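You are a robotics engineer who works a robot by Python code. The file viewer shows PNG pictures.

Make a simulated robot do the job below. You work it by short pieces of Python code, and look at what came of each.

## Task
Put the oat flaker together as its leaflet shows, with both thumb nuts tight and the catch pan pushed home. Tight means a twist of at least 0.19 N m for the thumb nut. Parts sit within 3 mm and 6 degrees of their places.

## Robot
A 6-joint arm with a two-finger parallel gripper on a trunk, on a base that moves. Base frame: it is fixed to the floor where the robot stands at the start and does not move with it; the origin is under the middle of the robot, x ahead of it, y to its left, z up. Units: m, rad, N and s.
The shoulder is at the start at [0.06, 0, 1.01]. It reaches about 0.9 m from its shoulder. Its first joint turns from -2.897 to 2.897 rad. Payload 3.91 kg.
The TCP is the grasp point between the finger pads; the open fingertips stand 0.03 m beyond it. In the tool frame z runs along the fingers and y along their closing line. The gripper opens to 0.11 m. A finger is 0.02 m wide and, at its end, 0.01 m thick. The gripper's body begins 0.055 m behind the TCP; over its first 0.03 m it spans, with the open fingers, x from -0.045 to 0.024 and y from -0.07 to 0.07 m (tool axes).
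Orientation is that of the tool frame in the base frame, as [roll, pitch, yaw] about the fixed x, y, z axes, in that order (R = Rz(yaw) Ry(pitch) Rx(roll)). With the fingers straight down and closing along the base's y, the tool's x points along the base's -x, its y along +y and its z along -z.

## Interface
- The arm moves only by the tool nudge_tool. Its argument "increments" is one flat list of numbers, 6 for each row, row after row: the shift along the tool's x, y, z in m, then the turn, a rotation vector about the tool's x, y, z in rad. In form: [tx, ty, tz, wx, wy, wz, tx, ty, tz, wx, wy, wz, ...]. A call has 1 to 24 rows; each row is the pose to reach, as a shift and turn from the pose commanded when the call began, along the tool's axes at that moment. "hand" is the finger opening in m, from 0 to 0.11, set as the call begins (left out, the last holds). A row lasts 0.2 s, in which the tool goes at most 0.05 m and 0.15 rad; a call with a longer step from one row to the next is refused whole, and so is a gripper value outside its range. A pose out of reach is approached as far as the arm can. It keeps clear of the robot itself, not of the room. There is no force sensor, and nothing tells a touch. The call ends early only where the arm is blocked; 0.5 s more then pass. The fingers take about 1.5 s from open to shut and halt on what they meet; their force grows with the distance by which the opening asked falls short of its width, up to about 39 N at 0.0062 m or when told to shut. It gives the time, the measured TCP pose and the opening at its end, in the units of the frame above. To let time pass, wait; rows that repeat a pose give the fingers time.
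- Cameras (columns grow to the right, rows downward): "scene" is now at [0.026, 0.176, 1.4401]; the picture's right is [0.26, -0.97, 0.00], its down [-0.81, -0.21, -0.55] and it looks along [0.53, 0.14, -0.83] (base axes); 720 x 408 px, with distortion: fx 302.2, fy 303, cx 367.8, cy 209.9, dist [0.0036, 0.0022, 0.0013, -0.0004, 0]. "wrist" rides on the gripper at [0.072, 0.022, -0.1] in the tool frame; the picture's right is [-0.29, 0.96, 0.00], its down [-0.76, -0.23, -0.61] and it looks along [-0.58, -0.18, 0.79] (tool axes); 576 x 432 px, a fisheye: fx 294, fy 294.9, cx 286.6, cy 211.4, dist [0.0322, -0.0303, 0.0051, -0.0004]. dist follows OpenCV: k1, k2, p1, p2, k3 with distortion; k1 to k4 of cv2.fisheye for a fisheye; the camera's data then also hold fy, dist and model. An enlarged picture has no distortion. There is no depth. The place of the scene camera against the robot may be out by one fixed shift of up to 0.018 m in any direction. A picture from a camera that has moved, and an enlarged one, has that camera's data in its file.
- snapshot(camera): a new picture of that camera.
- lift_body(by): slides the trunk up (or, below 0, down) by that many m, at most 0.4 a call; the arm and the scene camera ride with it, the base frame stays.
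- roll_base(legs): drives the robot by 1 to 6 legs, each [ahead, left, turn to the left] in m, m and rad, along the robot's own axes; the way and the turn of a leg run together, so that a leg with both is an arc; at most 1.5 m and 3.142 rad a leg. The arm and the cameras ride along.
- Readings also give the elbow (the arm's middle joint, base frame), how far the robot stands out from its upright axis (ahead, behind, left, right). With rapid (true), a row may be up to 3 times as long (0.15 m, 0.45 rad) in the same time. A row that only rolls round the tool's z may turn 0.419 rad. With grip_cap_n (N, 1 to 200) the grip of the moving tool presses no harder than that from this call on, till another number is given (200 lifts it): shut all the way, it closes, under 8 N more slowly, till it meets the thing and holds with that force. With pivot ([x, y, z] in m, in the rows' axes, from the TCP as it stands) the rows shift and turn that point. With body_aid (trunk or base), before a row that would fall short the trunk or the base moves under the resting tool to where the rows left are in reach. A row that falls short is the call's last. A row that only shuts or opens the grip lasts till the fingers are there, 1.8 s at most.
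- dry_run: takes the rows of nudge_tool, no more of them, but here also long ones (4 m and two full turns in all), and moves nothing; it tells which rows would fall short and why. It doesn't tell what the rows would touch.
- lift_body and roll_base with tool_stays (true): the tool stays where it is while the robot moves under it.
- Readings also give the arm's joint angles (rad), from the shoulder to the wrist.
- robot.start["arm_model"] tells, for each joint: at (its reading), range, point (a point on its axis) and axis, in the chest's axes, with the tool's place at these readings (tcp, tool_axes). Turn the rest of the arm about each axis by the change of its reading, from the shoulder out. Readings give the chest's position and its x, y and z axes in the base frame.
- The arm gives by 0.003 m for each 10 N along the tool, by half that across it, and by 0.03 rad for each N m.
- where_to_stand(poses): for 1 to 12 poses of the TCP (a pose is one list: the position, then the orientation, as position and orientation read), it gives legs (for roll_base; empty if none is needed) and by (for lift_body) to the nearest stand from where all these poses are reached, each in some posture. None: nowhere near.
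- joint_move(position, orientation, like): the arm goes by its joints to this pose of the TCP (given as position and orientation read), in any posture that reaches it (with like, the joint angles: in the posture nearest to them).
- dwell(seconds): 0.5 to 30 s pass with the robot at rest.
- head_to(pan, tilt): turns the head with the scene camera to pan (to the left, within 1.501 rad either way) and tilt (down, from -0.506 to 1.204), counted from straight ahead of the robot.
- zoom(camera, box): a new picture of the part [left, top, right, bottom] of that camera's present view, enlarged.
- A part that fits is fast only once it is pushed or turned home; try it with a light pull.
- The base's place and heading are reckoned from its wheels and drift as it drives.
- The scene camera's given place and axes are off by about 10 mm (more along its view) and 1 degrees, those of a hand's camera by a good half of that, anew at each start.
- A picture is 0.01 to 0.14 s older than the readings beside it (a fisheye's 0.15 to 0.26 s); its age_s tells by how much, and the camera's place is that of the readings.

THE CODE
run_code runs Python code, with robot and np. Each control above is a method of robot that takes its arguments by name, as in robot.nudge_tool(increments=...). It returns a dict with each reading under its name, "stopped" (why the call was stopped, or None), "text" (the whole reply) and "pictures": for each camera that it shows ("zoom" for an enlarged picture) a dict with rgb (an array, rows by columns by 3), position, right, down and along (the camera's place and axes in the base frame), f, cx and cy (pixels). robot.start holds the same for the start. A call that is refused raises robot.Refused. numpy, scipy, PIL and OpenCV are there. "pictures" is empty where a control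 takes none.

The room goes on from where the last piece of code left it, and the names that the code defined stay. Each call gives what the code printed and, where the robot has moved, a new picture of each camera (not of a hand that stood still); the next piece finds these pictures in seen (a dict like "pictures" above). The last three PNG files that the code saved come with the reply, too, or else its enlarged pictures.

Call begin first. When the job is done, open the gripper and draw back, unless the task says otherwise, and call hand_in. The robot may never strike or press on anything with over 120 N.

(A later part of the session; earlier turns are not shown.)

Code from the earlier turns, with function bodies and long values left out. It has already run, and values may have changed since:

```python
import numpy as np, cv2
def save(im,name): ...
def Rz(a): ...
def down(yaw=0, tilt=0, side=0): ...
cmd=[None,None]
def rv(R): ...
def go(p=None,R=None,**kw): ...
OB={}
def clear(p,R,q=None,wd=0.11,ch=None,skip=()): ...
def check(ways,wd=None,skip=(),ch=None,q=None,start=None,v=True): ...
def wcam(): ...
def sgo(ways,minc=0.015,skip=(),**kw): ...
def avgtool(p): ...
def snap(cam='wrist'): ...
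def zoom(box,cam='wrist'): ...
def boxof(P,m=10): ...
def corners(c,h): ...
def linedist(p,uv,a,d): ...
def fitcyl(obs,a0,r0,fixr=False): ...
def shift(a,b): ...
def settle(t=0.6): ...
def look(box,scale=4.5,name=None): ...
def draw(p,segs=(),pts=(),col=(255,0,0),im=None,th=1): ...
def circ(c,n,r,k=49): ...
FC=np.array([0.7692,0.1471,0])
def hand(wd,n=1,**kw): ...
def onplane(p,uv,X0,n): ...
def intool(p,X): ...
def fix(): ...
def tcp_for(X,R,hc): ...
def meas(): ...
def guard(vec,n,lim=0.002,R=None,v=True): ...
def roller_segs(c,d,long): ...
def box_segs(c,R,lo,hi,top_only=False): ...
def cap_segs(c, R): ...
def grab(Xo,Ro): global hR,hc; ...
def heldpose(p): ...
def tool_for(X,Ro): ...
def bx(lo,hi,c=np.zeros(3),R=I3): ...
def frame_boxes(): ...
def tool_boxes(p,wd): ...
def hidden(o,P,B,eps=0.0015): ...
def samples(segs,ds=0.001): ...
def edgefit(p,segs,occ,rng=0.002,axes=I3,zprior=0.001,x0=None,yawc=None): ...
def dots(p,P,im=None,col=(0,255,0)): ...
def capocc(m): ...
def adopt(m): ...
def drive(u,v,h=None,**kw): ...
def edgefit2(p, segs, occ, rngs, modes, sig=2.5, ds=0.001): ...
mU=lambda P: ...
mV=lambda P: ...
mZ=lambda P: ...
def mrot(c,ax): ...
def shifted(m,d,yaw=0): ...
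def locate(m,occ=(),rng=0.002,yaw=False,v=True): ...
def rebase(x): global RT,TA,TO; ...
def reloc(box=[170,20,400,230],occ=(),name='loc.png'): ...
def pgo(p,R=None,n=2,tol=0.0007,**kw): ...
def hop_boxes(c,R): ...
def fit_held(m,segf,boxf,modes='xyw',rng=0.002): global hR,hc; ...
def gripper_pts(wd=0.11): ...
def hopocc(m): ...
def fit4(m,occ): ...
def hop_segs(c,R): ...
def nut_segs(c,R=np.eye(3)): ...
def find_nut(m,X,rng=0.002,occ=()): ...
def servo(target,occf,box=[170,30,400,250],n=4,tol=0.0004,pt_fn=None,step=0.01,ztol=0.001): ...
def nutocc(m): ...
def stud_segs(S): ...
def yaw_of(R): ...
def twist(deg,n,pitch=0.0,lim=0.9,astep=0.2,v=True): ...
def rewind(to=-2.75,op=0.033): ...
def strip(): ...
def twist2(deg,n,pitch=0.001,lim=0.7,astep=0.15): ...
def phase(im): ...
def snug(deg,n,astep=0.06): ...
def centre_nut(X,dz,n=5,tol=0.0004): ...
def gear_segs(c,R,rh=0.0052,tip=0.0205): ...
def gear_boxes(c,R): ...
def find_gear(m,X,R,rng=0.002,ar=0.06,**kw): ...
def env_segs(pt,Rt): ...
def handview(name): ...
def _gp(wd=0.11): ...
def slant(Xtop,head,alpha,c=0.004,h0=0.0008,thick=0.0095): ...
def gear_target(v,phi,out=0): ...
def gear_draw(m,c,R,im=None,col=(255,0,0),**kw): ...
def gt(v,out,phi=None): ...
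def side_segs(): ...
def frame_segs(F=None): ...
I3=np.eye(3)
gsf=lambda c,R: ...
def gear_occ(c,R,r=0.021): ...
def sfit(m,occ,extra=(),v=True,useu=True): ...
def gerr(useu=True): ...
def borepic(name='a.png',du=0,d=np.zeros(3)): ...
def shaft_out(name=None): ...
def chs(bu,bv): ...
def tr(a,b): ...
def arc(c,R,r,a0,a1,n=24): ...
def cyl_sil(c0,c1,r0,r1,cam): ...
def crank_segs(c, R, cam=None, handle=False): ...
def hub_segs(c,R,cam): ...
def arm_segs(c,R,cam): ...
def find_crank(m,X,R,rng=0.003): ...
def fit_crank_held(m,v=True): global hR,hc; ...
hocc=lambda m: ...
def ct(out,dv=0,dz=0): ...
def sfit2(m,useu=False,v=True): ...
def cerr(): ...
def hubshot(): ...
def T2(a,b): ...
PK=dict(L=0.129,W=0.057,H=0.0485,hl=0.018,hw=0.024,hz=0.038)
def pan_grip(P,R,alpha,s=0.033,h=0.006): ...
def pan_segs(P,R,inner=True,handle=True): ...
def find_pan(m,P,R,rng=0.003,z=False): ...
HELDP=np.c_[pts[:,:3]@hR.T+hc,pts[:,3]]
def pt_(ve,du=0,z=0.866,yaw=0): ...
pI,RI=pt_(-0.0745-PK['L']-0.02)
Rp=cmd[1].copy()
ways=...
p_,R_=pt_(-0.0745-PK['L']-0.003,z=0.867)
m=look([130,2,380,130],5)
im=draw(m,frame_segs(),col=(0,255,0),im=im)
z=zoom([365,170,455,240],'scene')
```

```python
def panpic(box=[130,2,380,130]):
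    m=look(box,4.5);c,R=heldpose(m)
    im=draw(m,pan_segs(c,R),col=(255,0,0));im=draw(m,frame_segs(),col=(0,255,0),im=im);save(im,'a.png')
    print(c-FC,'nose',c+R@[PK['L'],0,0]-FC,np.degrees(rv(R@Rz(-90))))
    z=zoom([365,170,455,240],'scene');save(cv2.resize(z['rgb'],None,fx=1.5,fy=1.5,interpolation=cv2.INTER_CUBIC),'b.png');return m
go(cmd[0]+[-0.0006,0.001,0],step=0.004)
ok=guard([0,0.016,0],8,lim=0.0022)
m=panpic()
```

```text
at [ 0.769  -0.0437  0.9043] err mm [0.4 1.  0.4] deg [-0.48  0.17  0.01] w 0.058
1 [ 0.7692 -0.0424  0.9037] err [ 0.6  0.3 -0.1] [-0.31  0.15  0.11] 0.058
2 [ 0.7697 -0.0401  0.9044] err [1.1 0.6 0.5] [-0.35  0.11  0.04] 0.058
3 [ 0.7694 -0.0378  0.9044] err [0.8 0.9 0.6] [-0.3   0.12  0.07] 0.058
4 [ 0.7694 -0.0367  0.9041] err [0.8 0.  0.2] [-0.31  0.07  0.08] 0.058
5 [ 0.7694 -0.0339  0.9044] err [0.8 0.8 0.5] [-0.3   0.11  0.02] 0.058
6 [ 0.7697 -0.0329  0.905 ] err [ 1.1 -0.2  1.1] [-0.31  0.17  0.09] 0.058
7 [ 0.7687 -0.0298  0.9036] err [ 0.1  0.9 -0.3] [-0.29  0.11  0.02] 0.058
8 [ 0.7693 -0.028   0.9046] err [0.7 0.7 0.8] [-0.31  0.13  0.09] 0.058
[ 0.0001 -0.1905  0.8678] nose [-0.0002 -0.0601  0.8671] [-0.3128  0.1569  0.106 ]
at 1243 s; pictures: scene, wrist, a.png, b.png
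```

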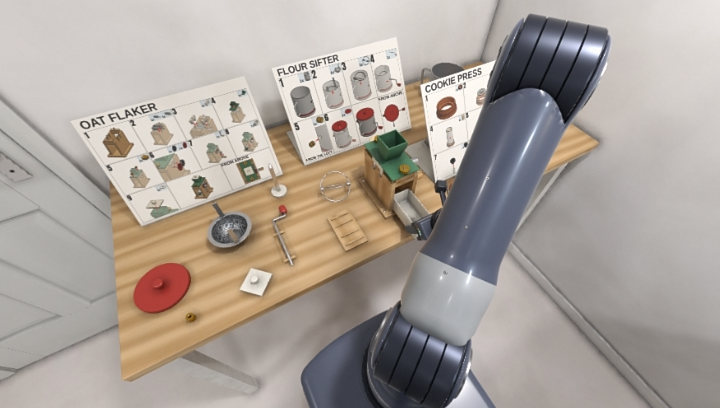

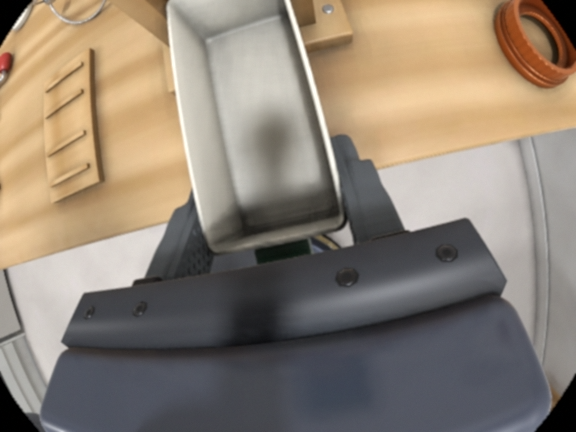

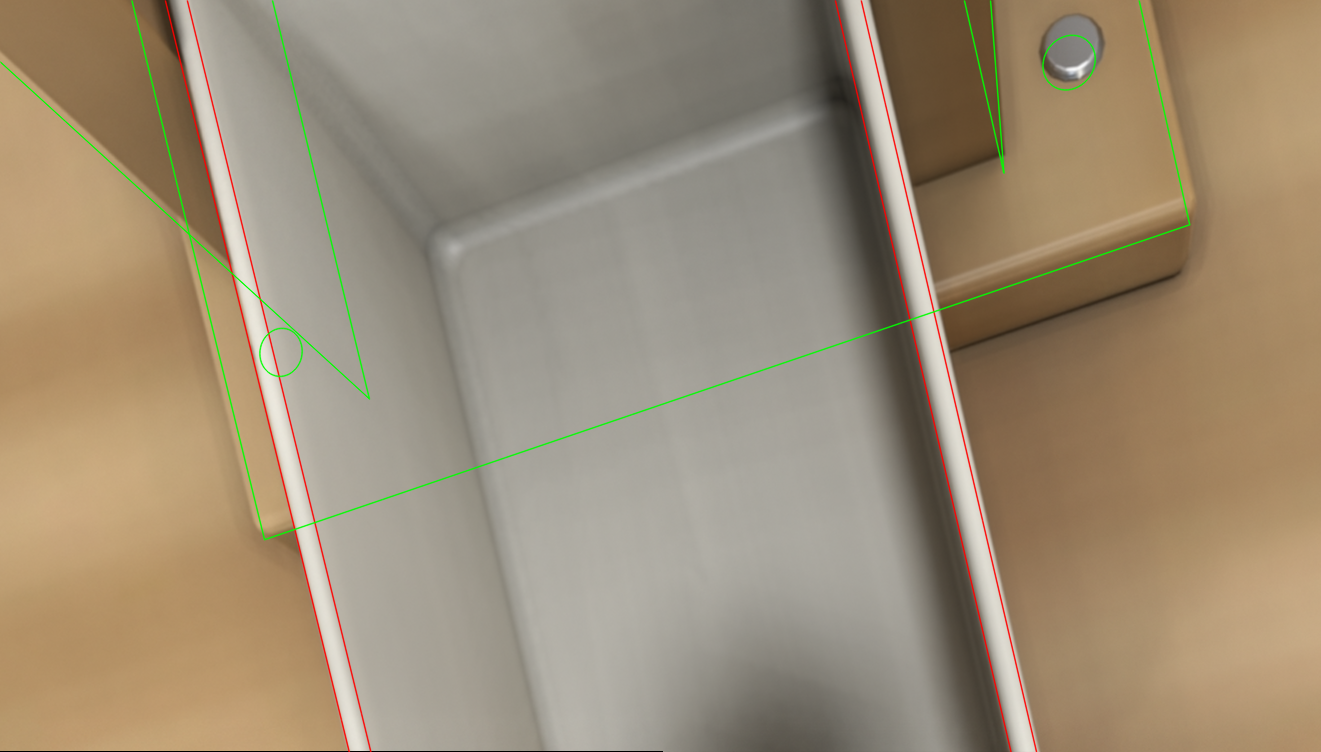

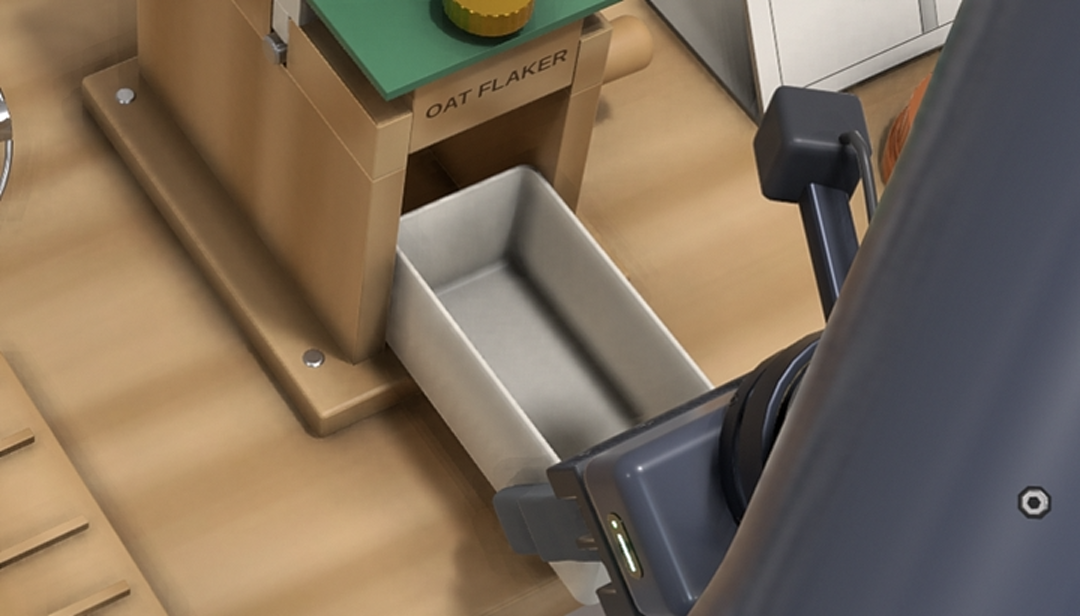

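```python
ok=guard([0,0.05,-0.002],10,lim=0.0025)
m=panpic([130,2,400,200])
HP=HELDP.copy();HELDP=np.zeros((0,4))
print([ (ve,clear(*pt_(ve,z=0.862),None,0.068,skip=('table','fbase'))) for ve in(-0.14,-0.13,-0.125)])
```

```text
1 [ 0.7696 -0.0239  0.9045] err [ 1.  -0.2  0.9] [-0.29  0.15  0.1 ] 0.058
2 [ 0.7689 -0.0184  0.904 ] err [0.3 0.3 0.5] [-0.33  0.1   0.04] 0.058
3 [ 0.7696 -0.0136  0.904 ] err [1.  0.1 0.7] [-0.31  0.1   0.02] 0.058
4 [ 0.7694 -0.0078  0.9044] err [0.8 0.9 1.3] [-0.29  0.12  0.02] 0.058
5 [ 0.7688 -0.0037  0.9026] err [ 0.2 -0.  -0.2] [-0.36  0.19  0.07] 0.058
6 [0.7694 0.0023 0.9021] err [ 0.8  1.  -0.6] [-0.3   0.14  0.03] 0.058
7 [0.769  0.0072 0.9022] err [ 0.4  0.9 -0.3] [-0.33  0.14  0.12] 0.058
8 [0.7693 0.0126 0.9018] err [ 0.7  1.3 -0.4] [-0.31  0.17  0.1 ] 0.058
9 [0.7699 0.0169 0.9022] err [1.3 0.6 0.1] [-0.36  0.11  0.11] 0.058
10 [0.7702 0.0206 0.9018] err [ 1.6 -0.7 -0.1] [-0.31  0.03  0.2 ] 0.058
[ 0.0011 -0.1418  0.865 ] nose [ 0.0006 -0.0114  0.8643] [-0.314   0.0282  0.2023]
[(-0.14, (np.float64(0.024955762907793916), 'frame')), (-0.13, (np.float64(0.014955762907793907), 'frame')), (-0.125, (np.float64(0.009955762907793902), 'frame'))]
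at 1255 s; pictures: scene, wrist, a.png, b.png
```

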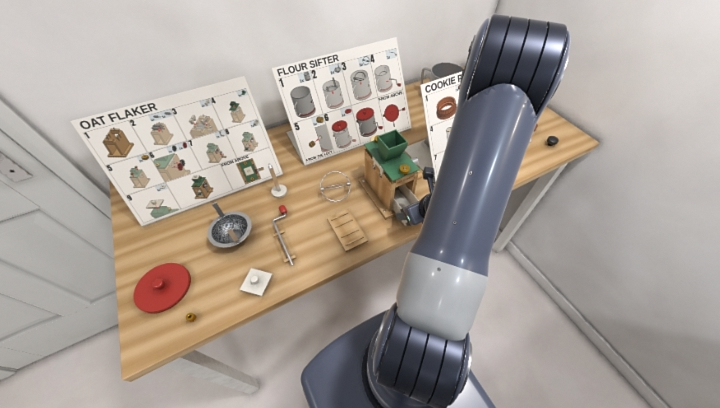

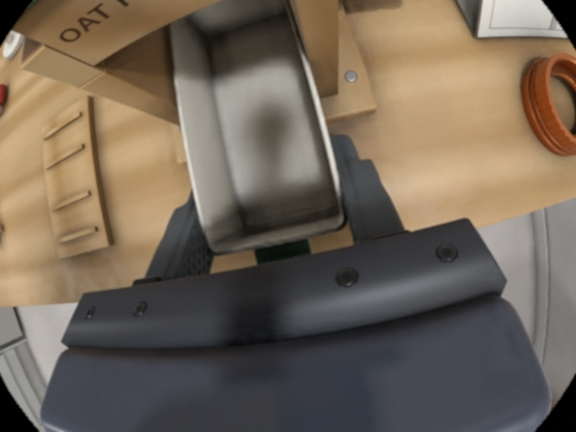

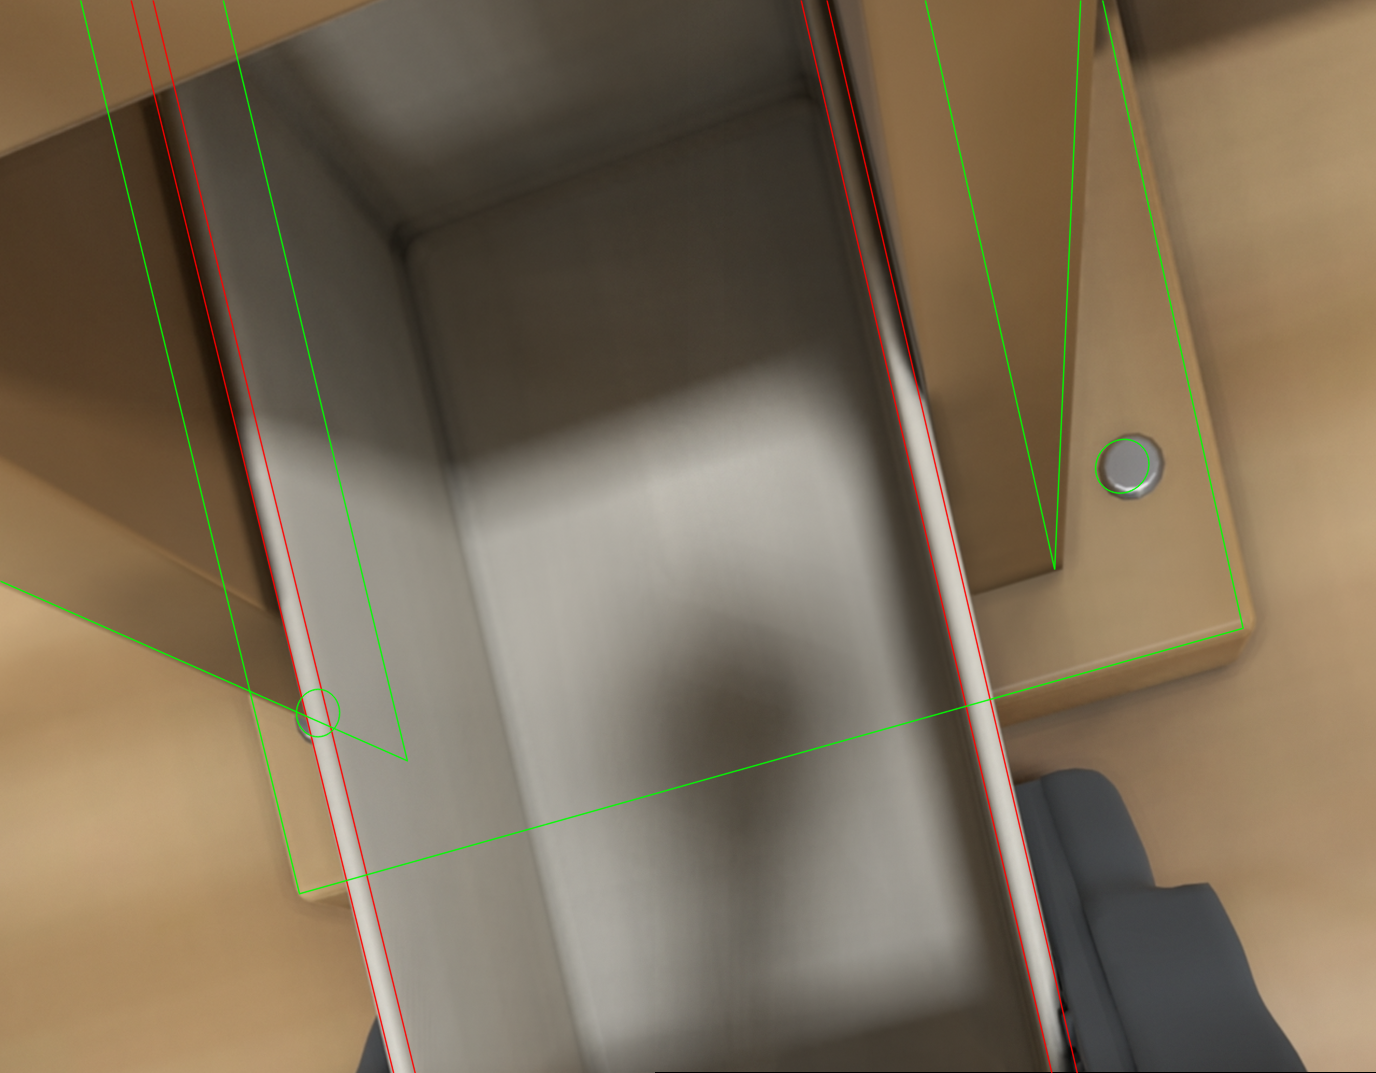

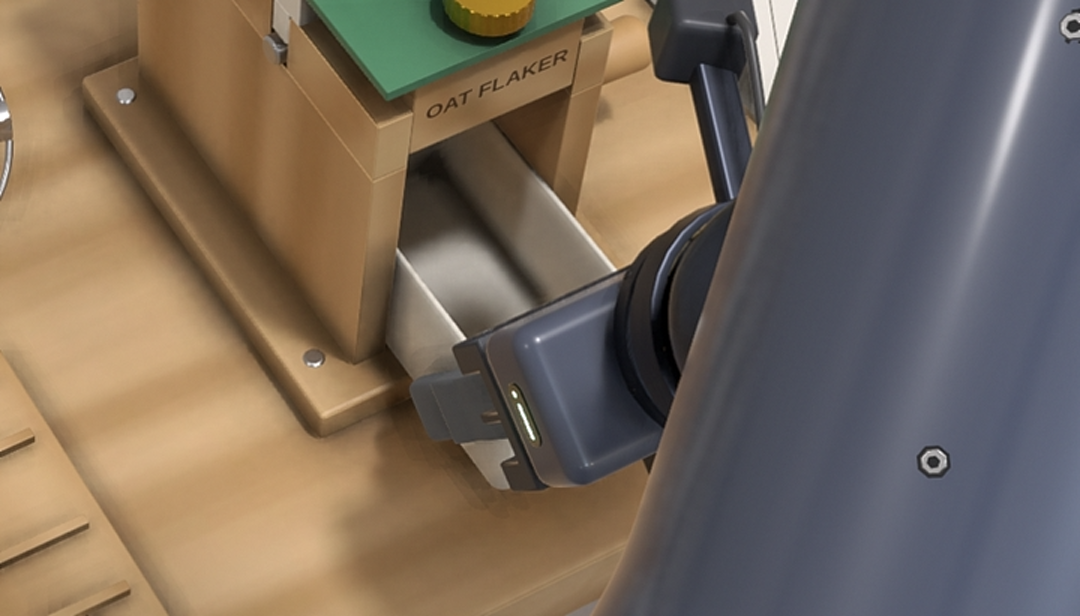

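```python
ok=guard([0,0.015,0],5,lim=0.0025)
ok=guard([0,0,-0.004],4,lim=0.0012)
m=panpic([130,2,400,200])
hand(0.068)
go(cmd[0]+[0,-0.012,0.012],step=0.006)
m=look([130,2,400,260],3.5)
PAN=find_pan(m,FC+[0.0005,-0.127,0.862],Rz(90));print(PAN[0]-FC)
save(draw(m,pan_segs(*PAN),col=(255,0,0)),'a.png')
```

```text
1 [0.7693 0.0249 0.9026] err [0.7 0.6 0.8] [-0.42  0.19  0.09] 0.058
2 [0.7696 0.0273 0.9022] err [1.  0.1 0.3] [-0.22  0.09  0.09] 0.058
3 [0.7688 0.0313 0.903 ] err [0.2 1.1 1.1] [-0.35  0.16  0.08] 0.058
4 [0.7695 0.0336 0.9021] err [0.9 0.3 0.2] [-0.2   0.09  0.02] 0.058
5 [0.769  0.0367 0.9013] err [ 0.4  0.4 -0.6] [-0.18  0.07  0.06] 0.058
1 [0.7694 0.0373 0.902 ] err [0.8 1.  1.1] [-0.09  0.09  0.11] 0.058
2 [0.7701 0.0364 0.9004] err [1.5 0.1 0.6] [0.06 0.05 0.1 ] 0.058
3 [0.7702 0.0363 0.9003] err [1.6 0.  1.5] [ 0.18 -0.    0.1 ] 0.058
contact
[ 0.001  -0.1259  0.8634] nose [0.0009 0.0045 0.8637] [0.1195 0.0279 0.0584]
width 0.0679
at [0.7692 0.0247 0.9112] err mm [0.6 0.4 0.3] deg [-0.31  0.26  0.07] w 0.0679
pan fit [0.74 1.45 0.18] 1.91/1.09 [0.7704 0.0215 0.862 ] 90.01032310002864
[ 0.0012 -0.1256  0.862 ]
at 1265 s; pictures: scene, wrist, b.png, a.png
```

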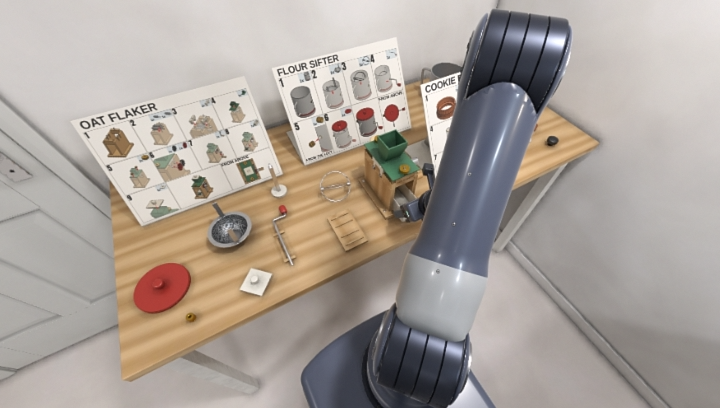

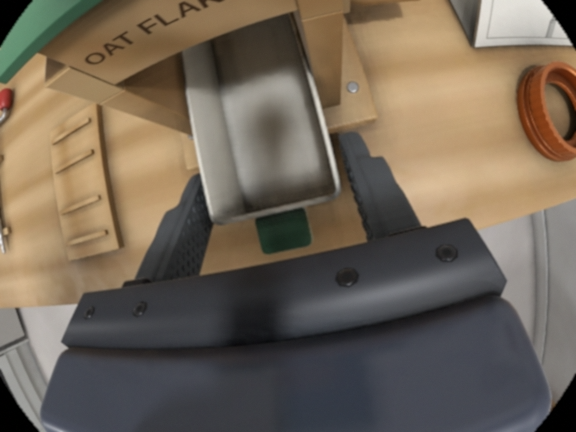

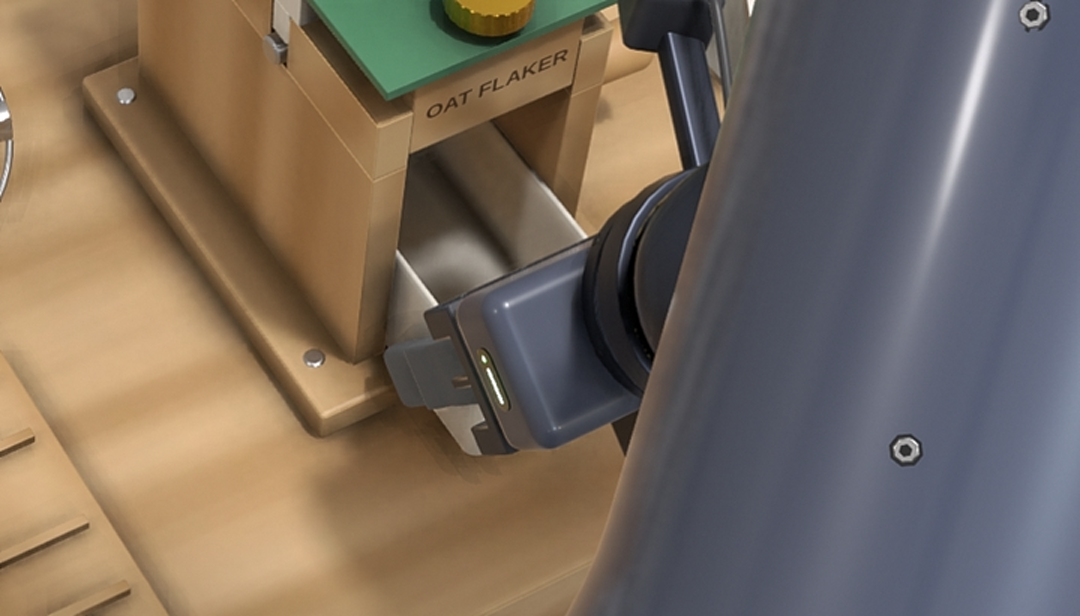

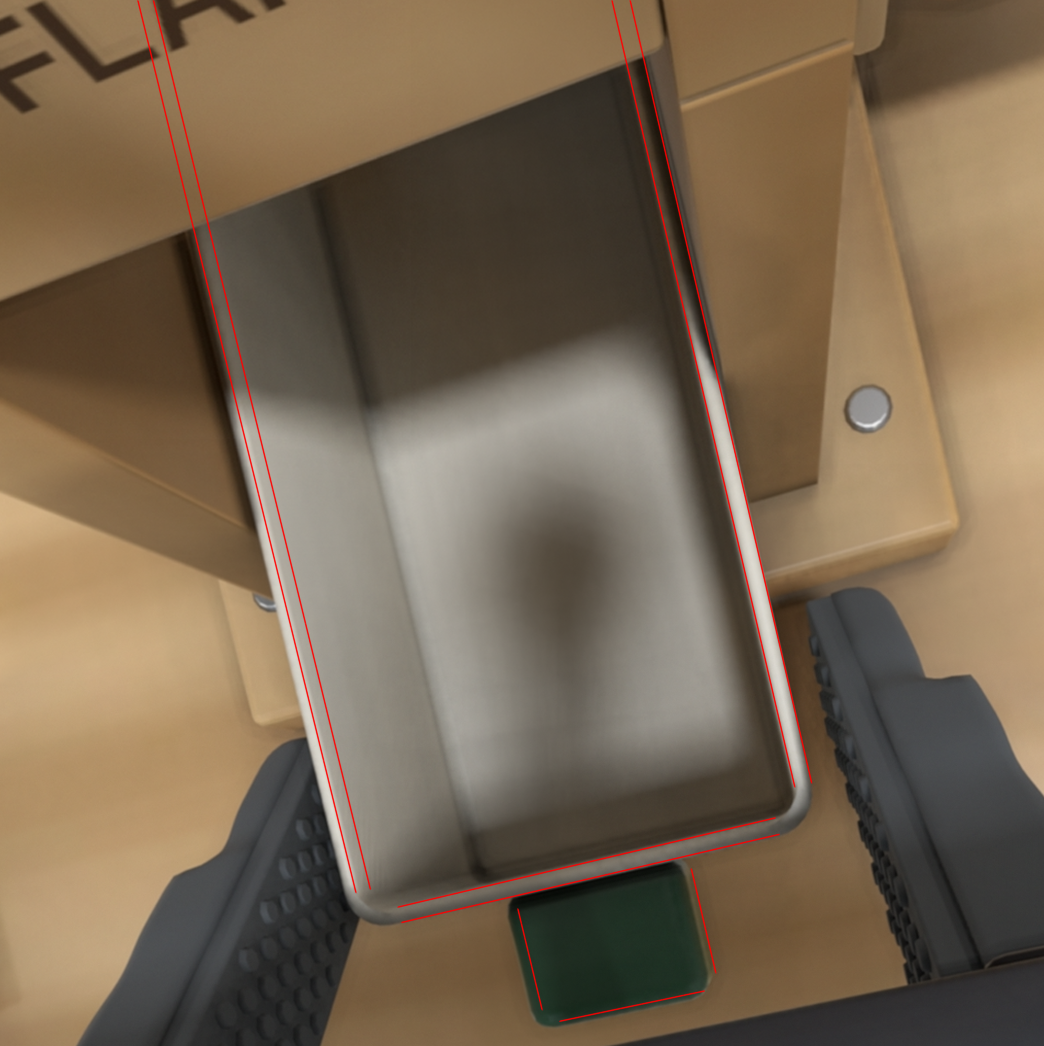

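```python
OB['pan']=(PAN[0]+[0,0.065,0.024],np.array([0.029,0.065,0.024]),I3)
Rh=down(180,65)
def hgrip(vw,du=0.0005): return FC+[du,vw-0.0075,0.8915]-Rh@[0,0,0.03],Rh
vw=PAN[0][1]-FC[1]
g=hgrip(vw)
go(cmd[0]+[0,-0.045,0.035],step=0.012)
sgo([(g[0]+[0,-0.035,0.025],Rh)],minc=0.004)
hand(0.036)
sgo([(g[0]+[0,-0.015,0.003],Rh)],minc=0.004,step=0.01)
fix()
m=look([170,30,400,260],4.5)
PAN=find_pan(m,*PAN);print(PAN[0]-FC)
im=draw(m,pan_segs(*PAN),col=(255,0,0))
im=draw(m,[np.array([PAN[0]+[s*0.012,-0.018,z_] for s in(-1,1)]) for z_ in(0.026,)],col=(0,255,255),im=im);save(im,'a.png')
```

```text
at [ 0.7685 -0.0211  0.9461] err mm [-0.1 -0.4  0.2] deg [-0.25  0.22  0.1 ] w 0.0679
clear 0.027 pan ikerr 0.0000 jmarg 0.48 [ 1.28  1.04  0.    2.15  1.89  1.15 -0.05]
at [ 0.7697 -0.047   0.93  ] err mm [0.  1.2 0.8] deg [-0.14  0.01 -0.42] w 0.0679
width 0.0361
clear 0.018 pan ikerr 0.0000 jmarg 0.55 [ 1.21  1.12  0.    2.1   1.97  1.16 -0.08]
at [ 0.7708 -0.0277  0.9079] err mm [1.1 0.4 0.7] deg [-0.03  0.06  0.14] w 0.0361
pan fit [-1.89  1.87 -2.01] 2.17/1.06 [0.7685 0.0234 0.862 ] 89.89531425216715
[-0.0007 -0.1237  0.862 ]
at 1271 s; pictures: scene, wrist, a.png
```

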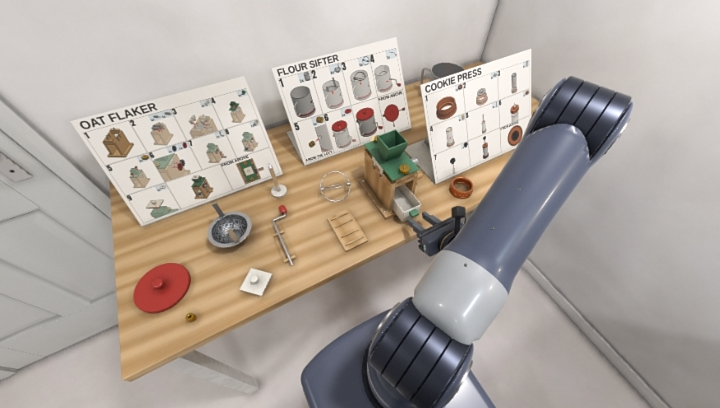

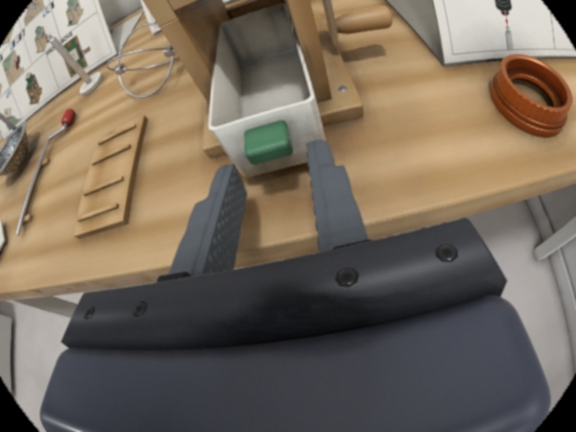

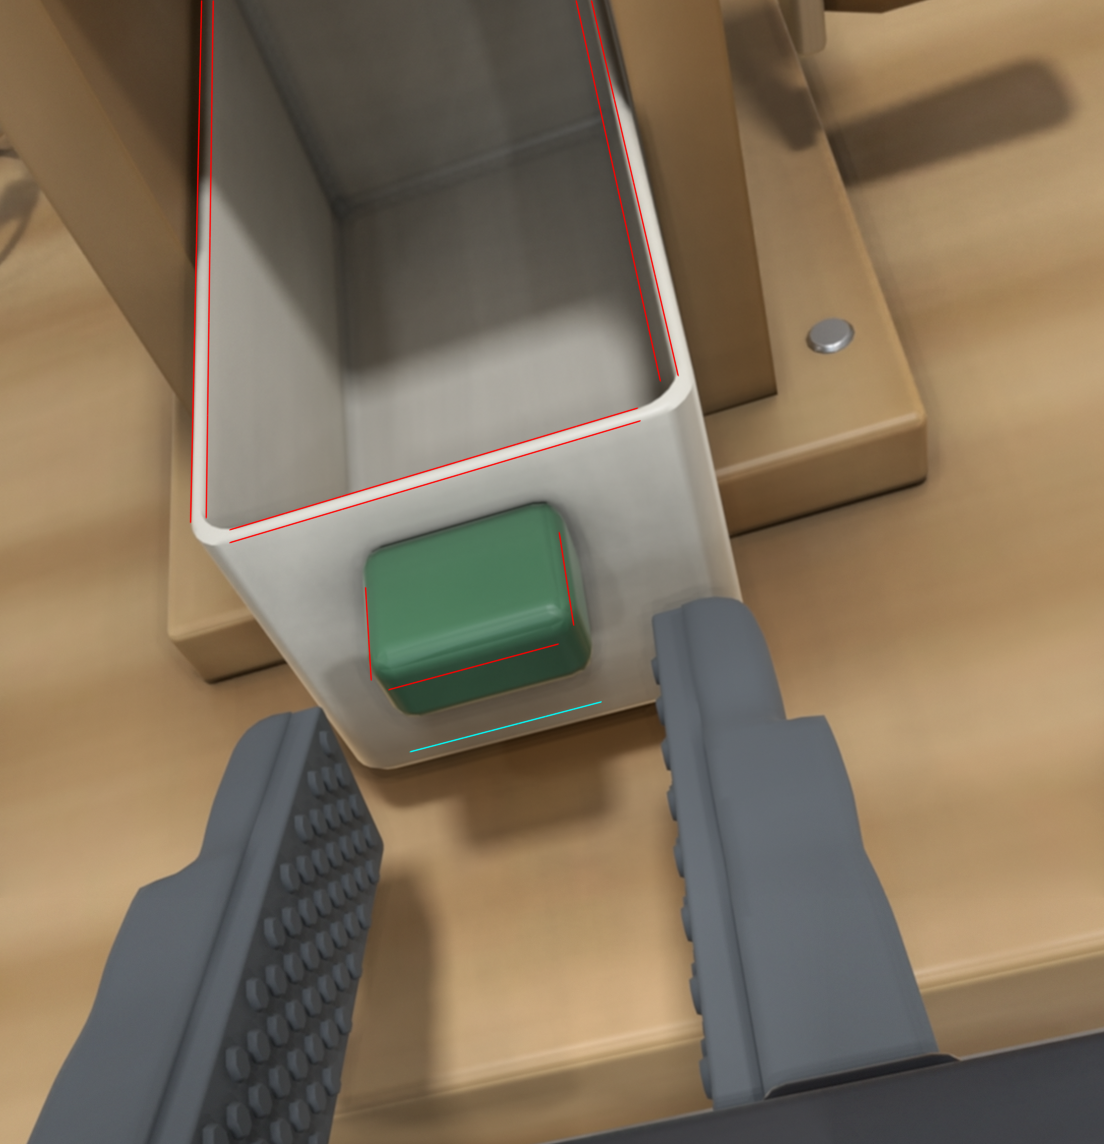

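```python
PK.update(hz=0.0415,hl=0.017)
vw=PAN[0][1]-FC[1]
g=hgrip(vw,-0.0003);go(g[0]+[0,-0.001,0.003],Rh,step=0.006)
fix()
hand(0.0,grip_cap_n=30)
m=look([170,30,400,260],4.5);PAN=find_pan(m,*PAN,rng=0.0015);grab(*PAN)
ok=guard([0,0.05,0],10,lim=0.003)
m=look([170,30,400,260],4.5);c,R=heldpose(m);print(c-FC)
im=draw(m,pan_segs(c,R),col=(255,0,0));im=draw(m,frame_segs(),col=(0,255,0),im=im);save(im,'a.png')
```

```text
at [ 0.7684 -0.0121  0.9072] err mm [-0.5  0.2  0. ] deg [-0.2   0.16 -0.29] w 0.0361
width 0.023
pan fit [-0.03 -0.64 -3.05] 2.19/1.19 [0.7683 0.0228 0.862 ] 89.72068365009302
held at [-0.0252  0.0004  0.0513] [-0.1374 25.2451 -0.1273]
1 [ 0.7688 -0.0082  0.9074] err [ 0.9 -0.4  0.7] [0.07 0.   0.02] 0.023
2 [ 0.7683 -0.0016  0.9072] err [0.4 1.3 0.5] [0.05 0.03 0.04] 0.023
3 [0.7684 0.0034 0.9073] err [0.5 1.3 0.7] [ 0.03 -0.07 -0.09] 0.023
4 [0.7692 0.0083 0.9079] err [1.4 1.2 1.3] [0.02 0.   0.04] 0.023
5 [0.7692 0.0132 0.909 ] err [1.4 1.  2.4] [ 0.01 -0.04 -0.09] 0.023
6 [0.7685 0.0186 0.9081] err [0.6 1.5 1.4] [ 0.05 -0.   -0.07] 0.023
7 [0.769  0.0233 0.9078] err [1.1 1.1 1.2] [ 0.03 -0.04 -0.07] 0.023
8 [0.7685 0.0276 0.9079] err [0.7 0.5 1.3] [-0.02  0.01  0.03] 0.023
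9 [0.7691 0.0337 0.9076] err [1.3 1.5 1. ] [0.06 0.03 0.01] 0.023
10 [0.769  0.0373 0.9073] err [1.2 0.2 0.7] [ 0.04 -0.02  0.11] 0.023
[ 0.0002 -0.0741  0.8626]
at 1287 s; pictures: scene, wrist, a.png
```

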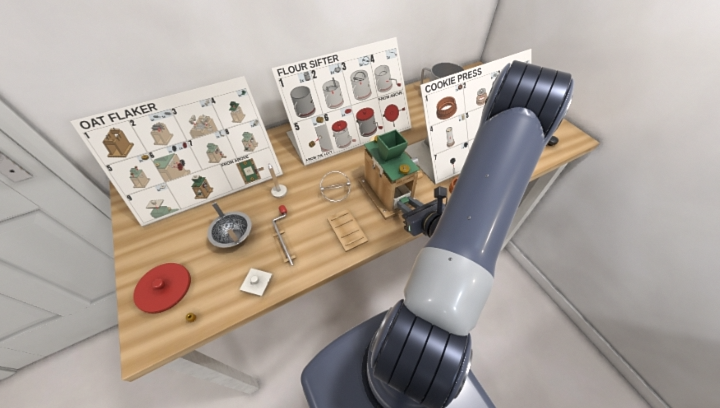

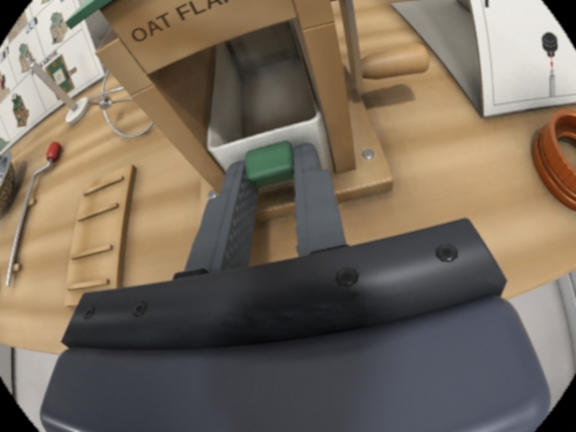

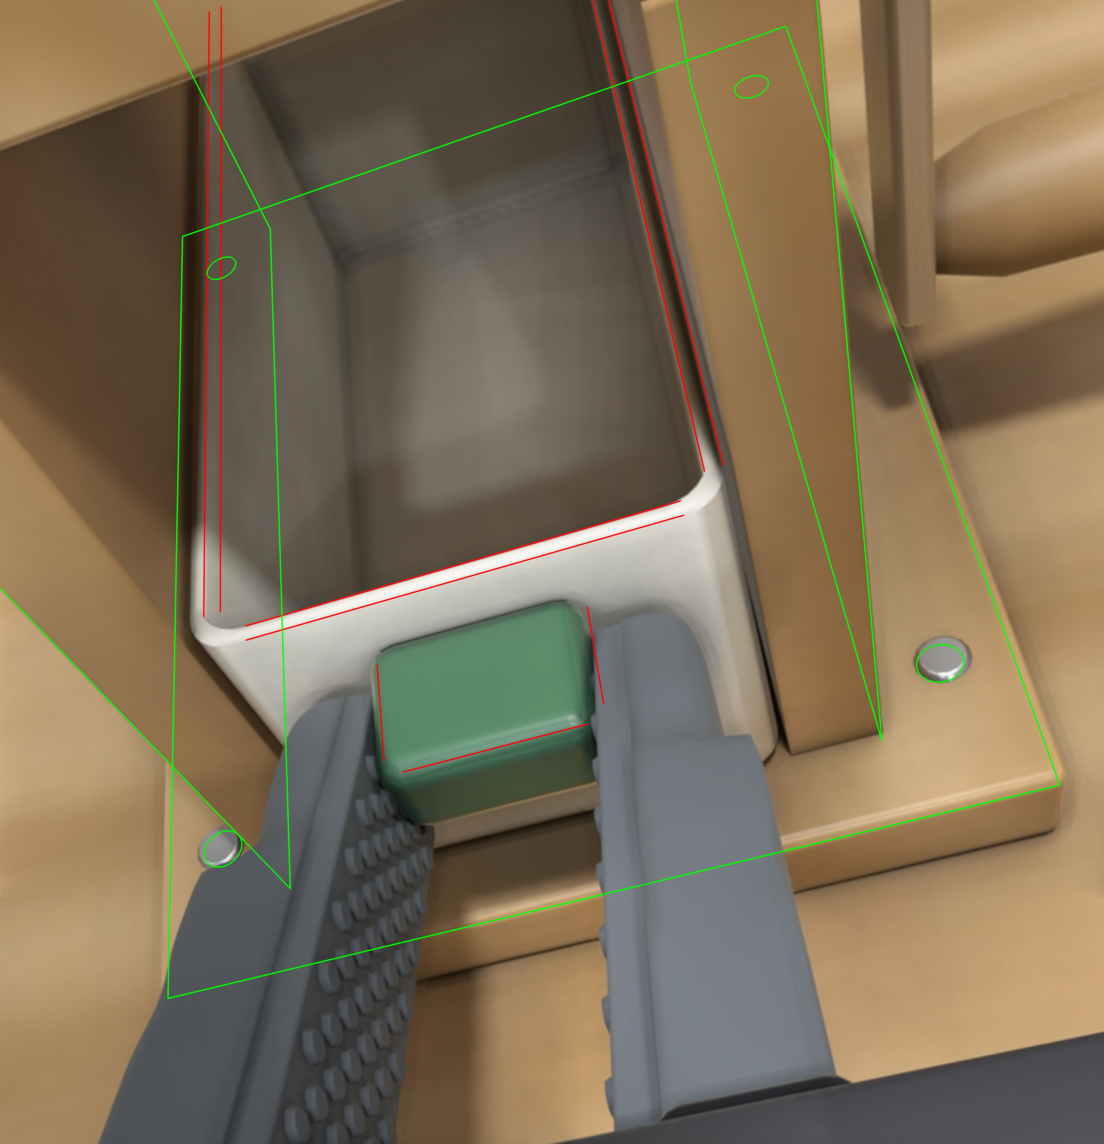

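```python
go(cmd[0]+[0,0,-0.0006],quiet=True)
ok=guard([0,0.021,0],14,lim=0.004)
m=look([170,30,400,260],4.5);c,R=heldpose(m);print(c-FC)
im=draw(m,pan_segs(c,R),col=(255,0,0));save(im,'a.png')
```

```text
1 [0.7692 0.0387 0.9076] err [1.3 0.1 1.5] [ 0.21  0.04 -0.08] 0.023
2 [0.7688 0.0409 0.9074] err [0.9 0.8 1.4] [0.04 0.02 0.01] 0.023
3 [0.7686 0.0432 0.9081] err [0.8 1.6 2.1] [ 0.02  0.06 -0.03] 0.023
4 [0.7685 0.0436 0.9078] err [0.6 0.4 1.7] [ 0.09 -0.02 -0.11] 0.023
5 [0.7683 0.0447 0.9081] err [0.5 0.  2. ] [ 0.08 -0.02 -0.15] 0.023
6 [0.7685 0.0464 0.9074] err [0.7 0.3 1.4] [ 0.05 -0.09 -0.15] 0.023
7 [0.7684 0.048  0.9071] err [0.5 0.4 1.1] [ 0.08 -0.01 -0.13] 0.023
8 [0.7682 0.0492 0.9065] err [0.3 0.  0.5] [ 0.15 -0.01 -0.15] 0.023
9 [0.7682 0.0492 0.9065] err [ 0.4 -1.5  0.5] [ 0.15 -0.01 -0.14] 0.023
10 [0.7683 0.0492 0.9066] err [ 0.4 -2.9  0.5] [ 0.14 -0.03 -0.19] 0.023
11 [0.7682 0.0493 0.9068] err [ 0.4 -4.3  0.7] [ 0.11 -0.04 -0.19] 0.023
contact
[-0.0004 -0.0621  0.8622]
at 1299 s; pictures: scene, wrist, a.png
```

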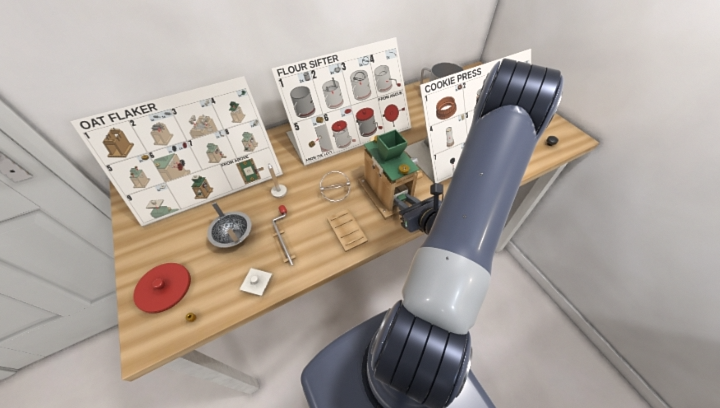

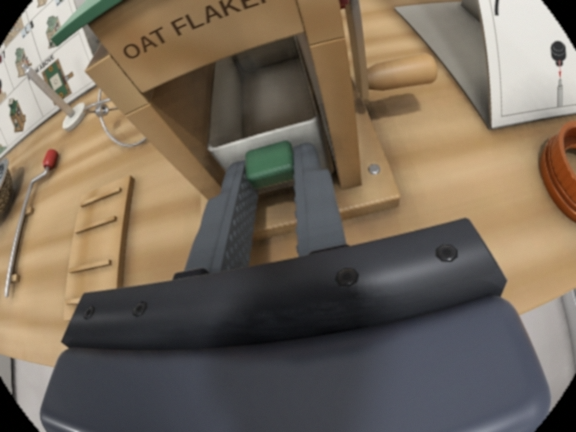

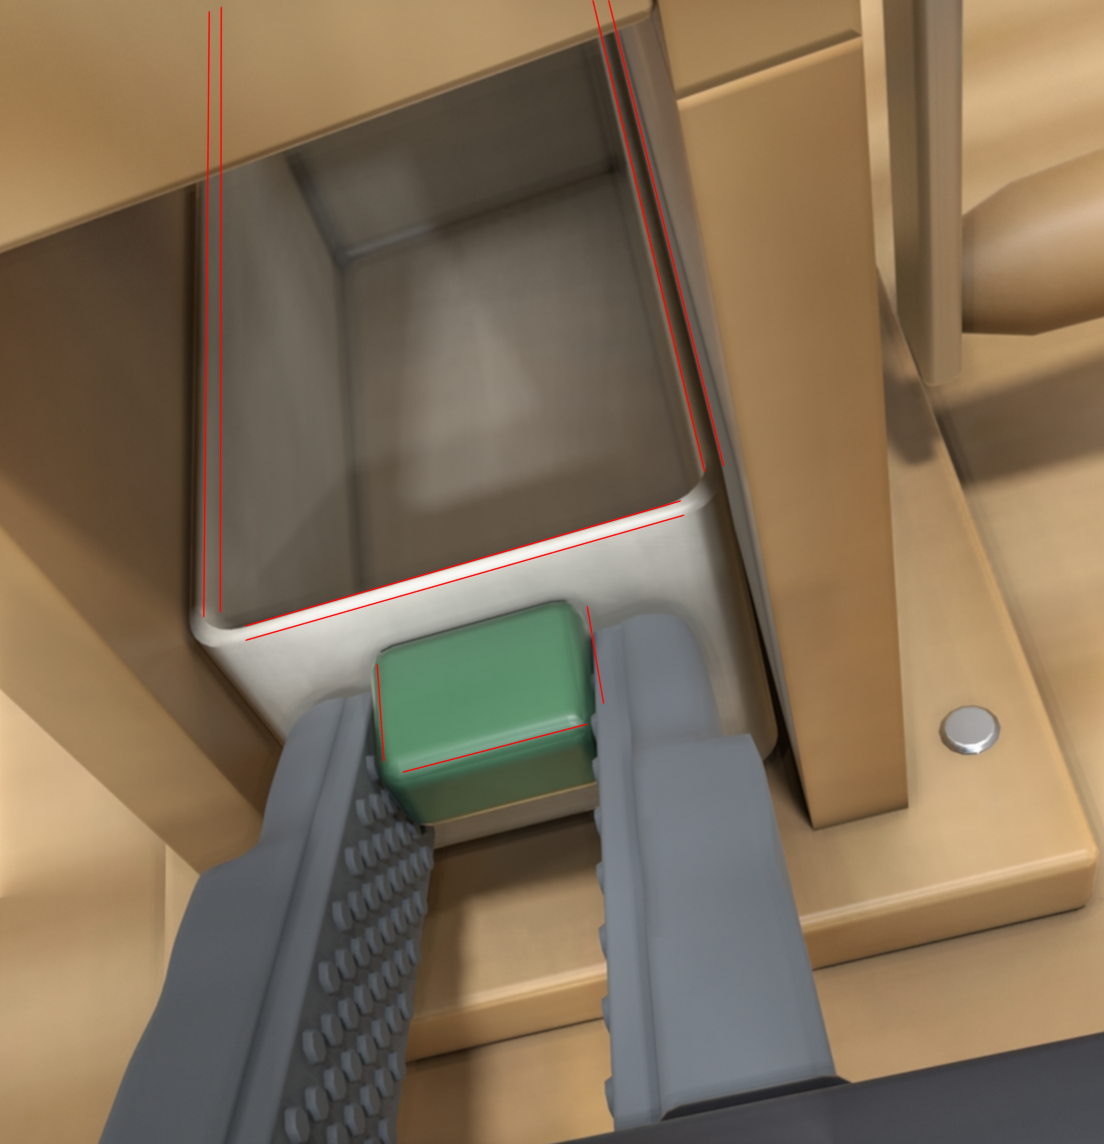

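```python
vhome=meas()[0][1]
go(cmd[0]+[0,-0.0043,0],step=0.003)
ok=guard([0,-0.005,0],5,lim=0.0024)
print('moved out mm',(vhome-meas()[0][1])*1000)
m=look([170,30,400,260],4.5);c,R=heldpose(m);print(c-FC)
im=draw(m,pan_segs(c,R),col=(255,0,0));save(im,'a.png')
```

```text
at [0.7675 0.0495 0.9061] err mm [-0.3  0.1  0.1] deg [ 0.16 -0.04 -0.16] w 0.023
1 [0.7682 0.0491 0.9065] err [0.3 0.8 0.5] [ 0.22 -0.03 -0.19] 0.023
2 [0.7689 0.049  0.907 ] err [1.1 1.7 0.9] [ 0.49 -0.07 -0.18] 0.023
3 [0.7687 0.0476 0.9059] err [ 0.8  1.2 -0.2] [ 0.51 -0.07 -0.22] 0.023
4 [0.7687 0.0451 0.9076] err [ 0.9 -0.2  1.5] [ 0.23 -0.   -0.25] 0.023
5 [0.7683 0.0442 0.9071] err [ 0.5 -0.1  1.1] [ 0.29 -0.07 -0.16] 0.023
moved out mm 5.087226709001191
[-0.0002 -0.0671  0.8626]
at 1306 s; pictures: scene, wrist, a.png
```

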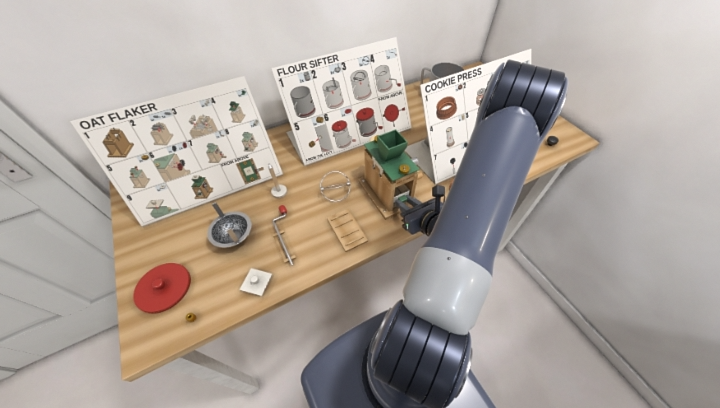

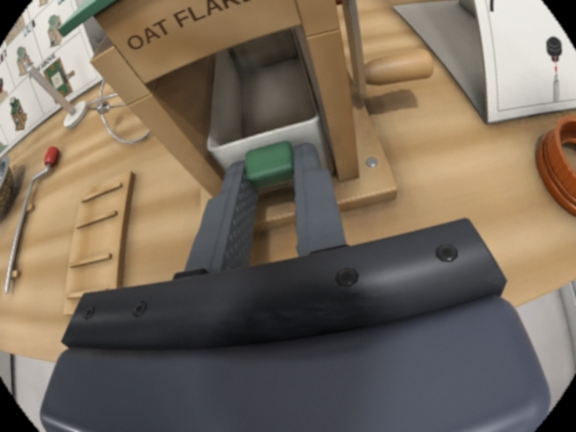

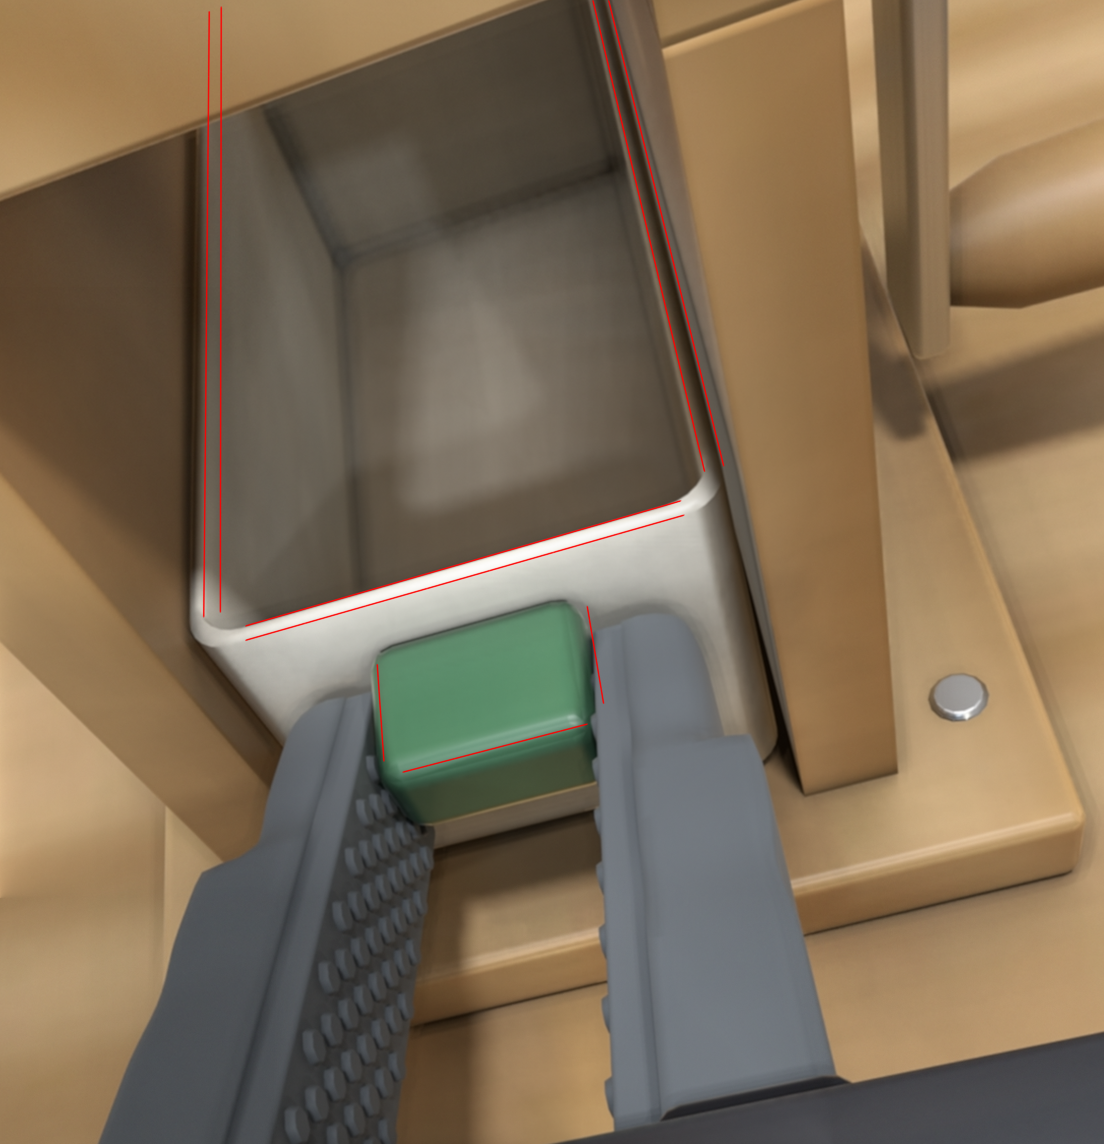

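```python
hand(0.0,grip_cap_n=200)
ok=guard([0,0.013,-0.0004],8,lim=0.0062)
print('past first stop mm',(meas()[0][1]-vhome)*1000)
m=look([170,30,400,260],4.5);c,R=heldpose(m);print(c-FC);save(draw(m,pan_segs(c,R),col=(255,0,0)),'b.png')
e=meas()[0][1]-cmd[0][1]
go(cmd[0]+[0,e+0.0012,0],step=0.003)
hand(0.03)
go(cmd[0]+[0,-0.03,0.008],step=0.008)
m=look([150,5,420,230],4.5);a=locate(m,[(c+[0,0.056,0.024],np.array([0.029,0.074,0.025]),I3)],rng=0.003)
PANf=find_pan(a,c,R);print(PANf[0]-FC)
save(draw(a,pan_segs(*PANf),col=(255,0,0),im=dots(a,a['P'])),'a.png')
```

```text
width 0.0229
1 [0.7683 0.0441 0.9071] err [ 0.4 -1.8  1.1] [ 0.28 -0.1  -0.31] 0.0229
2 [0.7687 0.0468 0.9064] err [ 0.8 -0.8  0.5] [ 0.13 -0.04 -0.35] 0.0229
3 [0.7681 0.049  0.906 ] err [ 0.3 -0.2  0.1] [ 0.25 -0.04 -0.35] 0.0229
4 [0.7681 0.049  0.9059] err [ 0.2 -1.8  0.1] [ 0.26 -0.04 -0.35] 0.0229
5 [0.7682 0.0491 0.906 ] err [ 0.3 -3.4  0.2] [ 0.21  0.   -0.28] 0.0229
6 [0.7682 0.0492 0.906 ] err [ 0.3 -4.9  0.3] [ 0.19  0.   -0.27] 0.0229
7 [0.7682 0.0492 0.906 ] err [ 0.3 -6.5  0.3] [ 0.18 -0.01 -0.2 ] 0.0229
contact
past first stop mm -0.07055942652077485
[-0.0005 -0.0621  0.8615]
at [0.7671 0.0492 0.9062] err mm [-0.8 -1.2  0.5] deg [ 0.16 -0.09 -0.26] w 0.0229
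width 0.0299
at [0.7678 0.0221 0.9136] err mm [-0.1  1.7 -0.1] deg [ 0.22 -0.09 -0.38] w 0.0299
frame seen off by [0.71 0.27] score 1.90/0.77 n=423
pan fit [-2.91  1.9   1.9 ] 1.60/0.93 [0.7659 0.0869 0.8615] 89.63764166315103
[-0.0033 -0.0602  0.8615]
at 1318 s; pictures: scene, wrist, b.png, a.png
```

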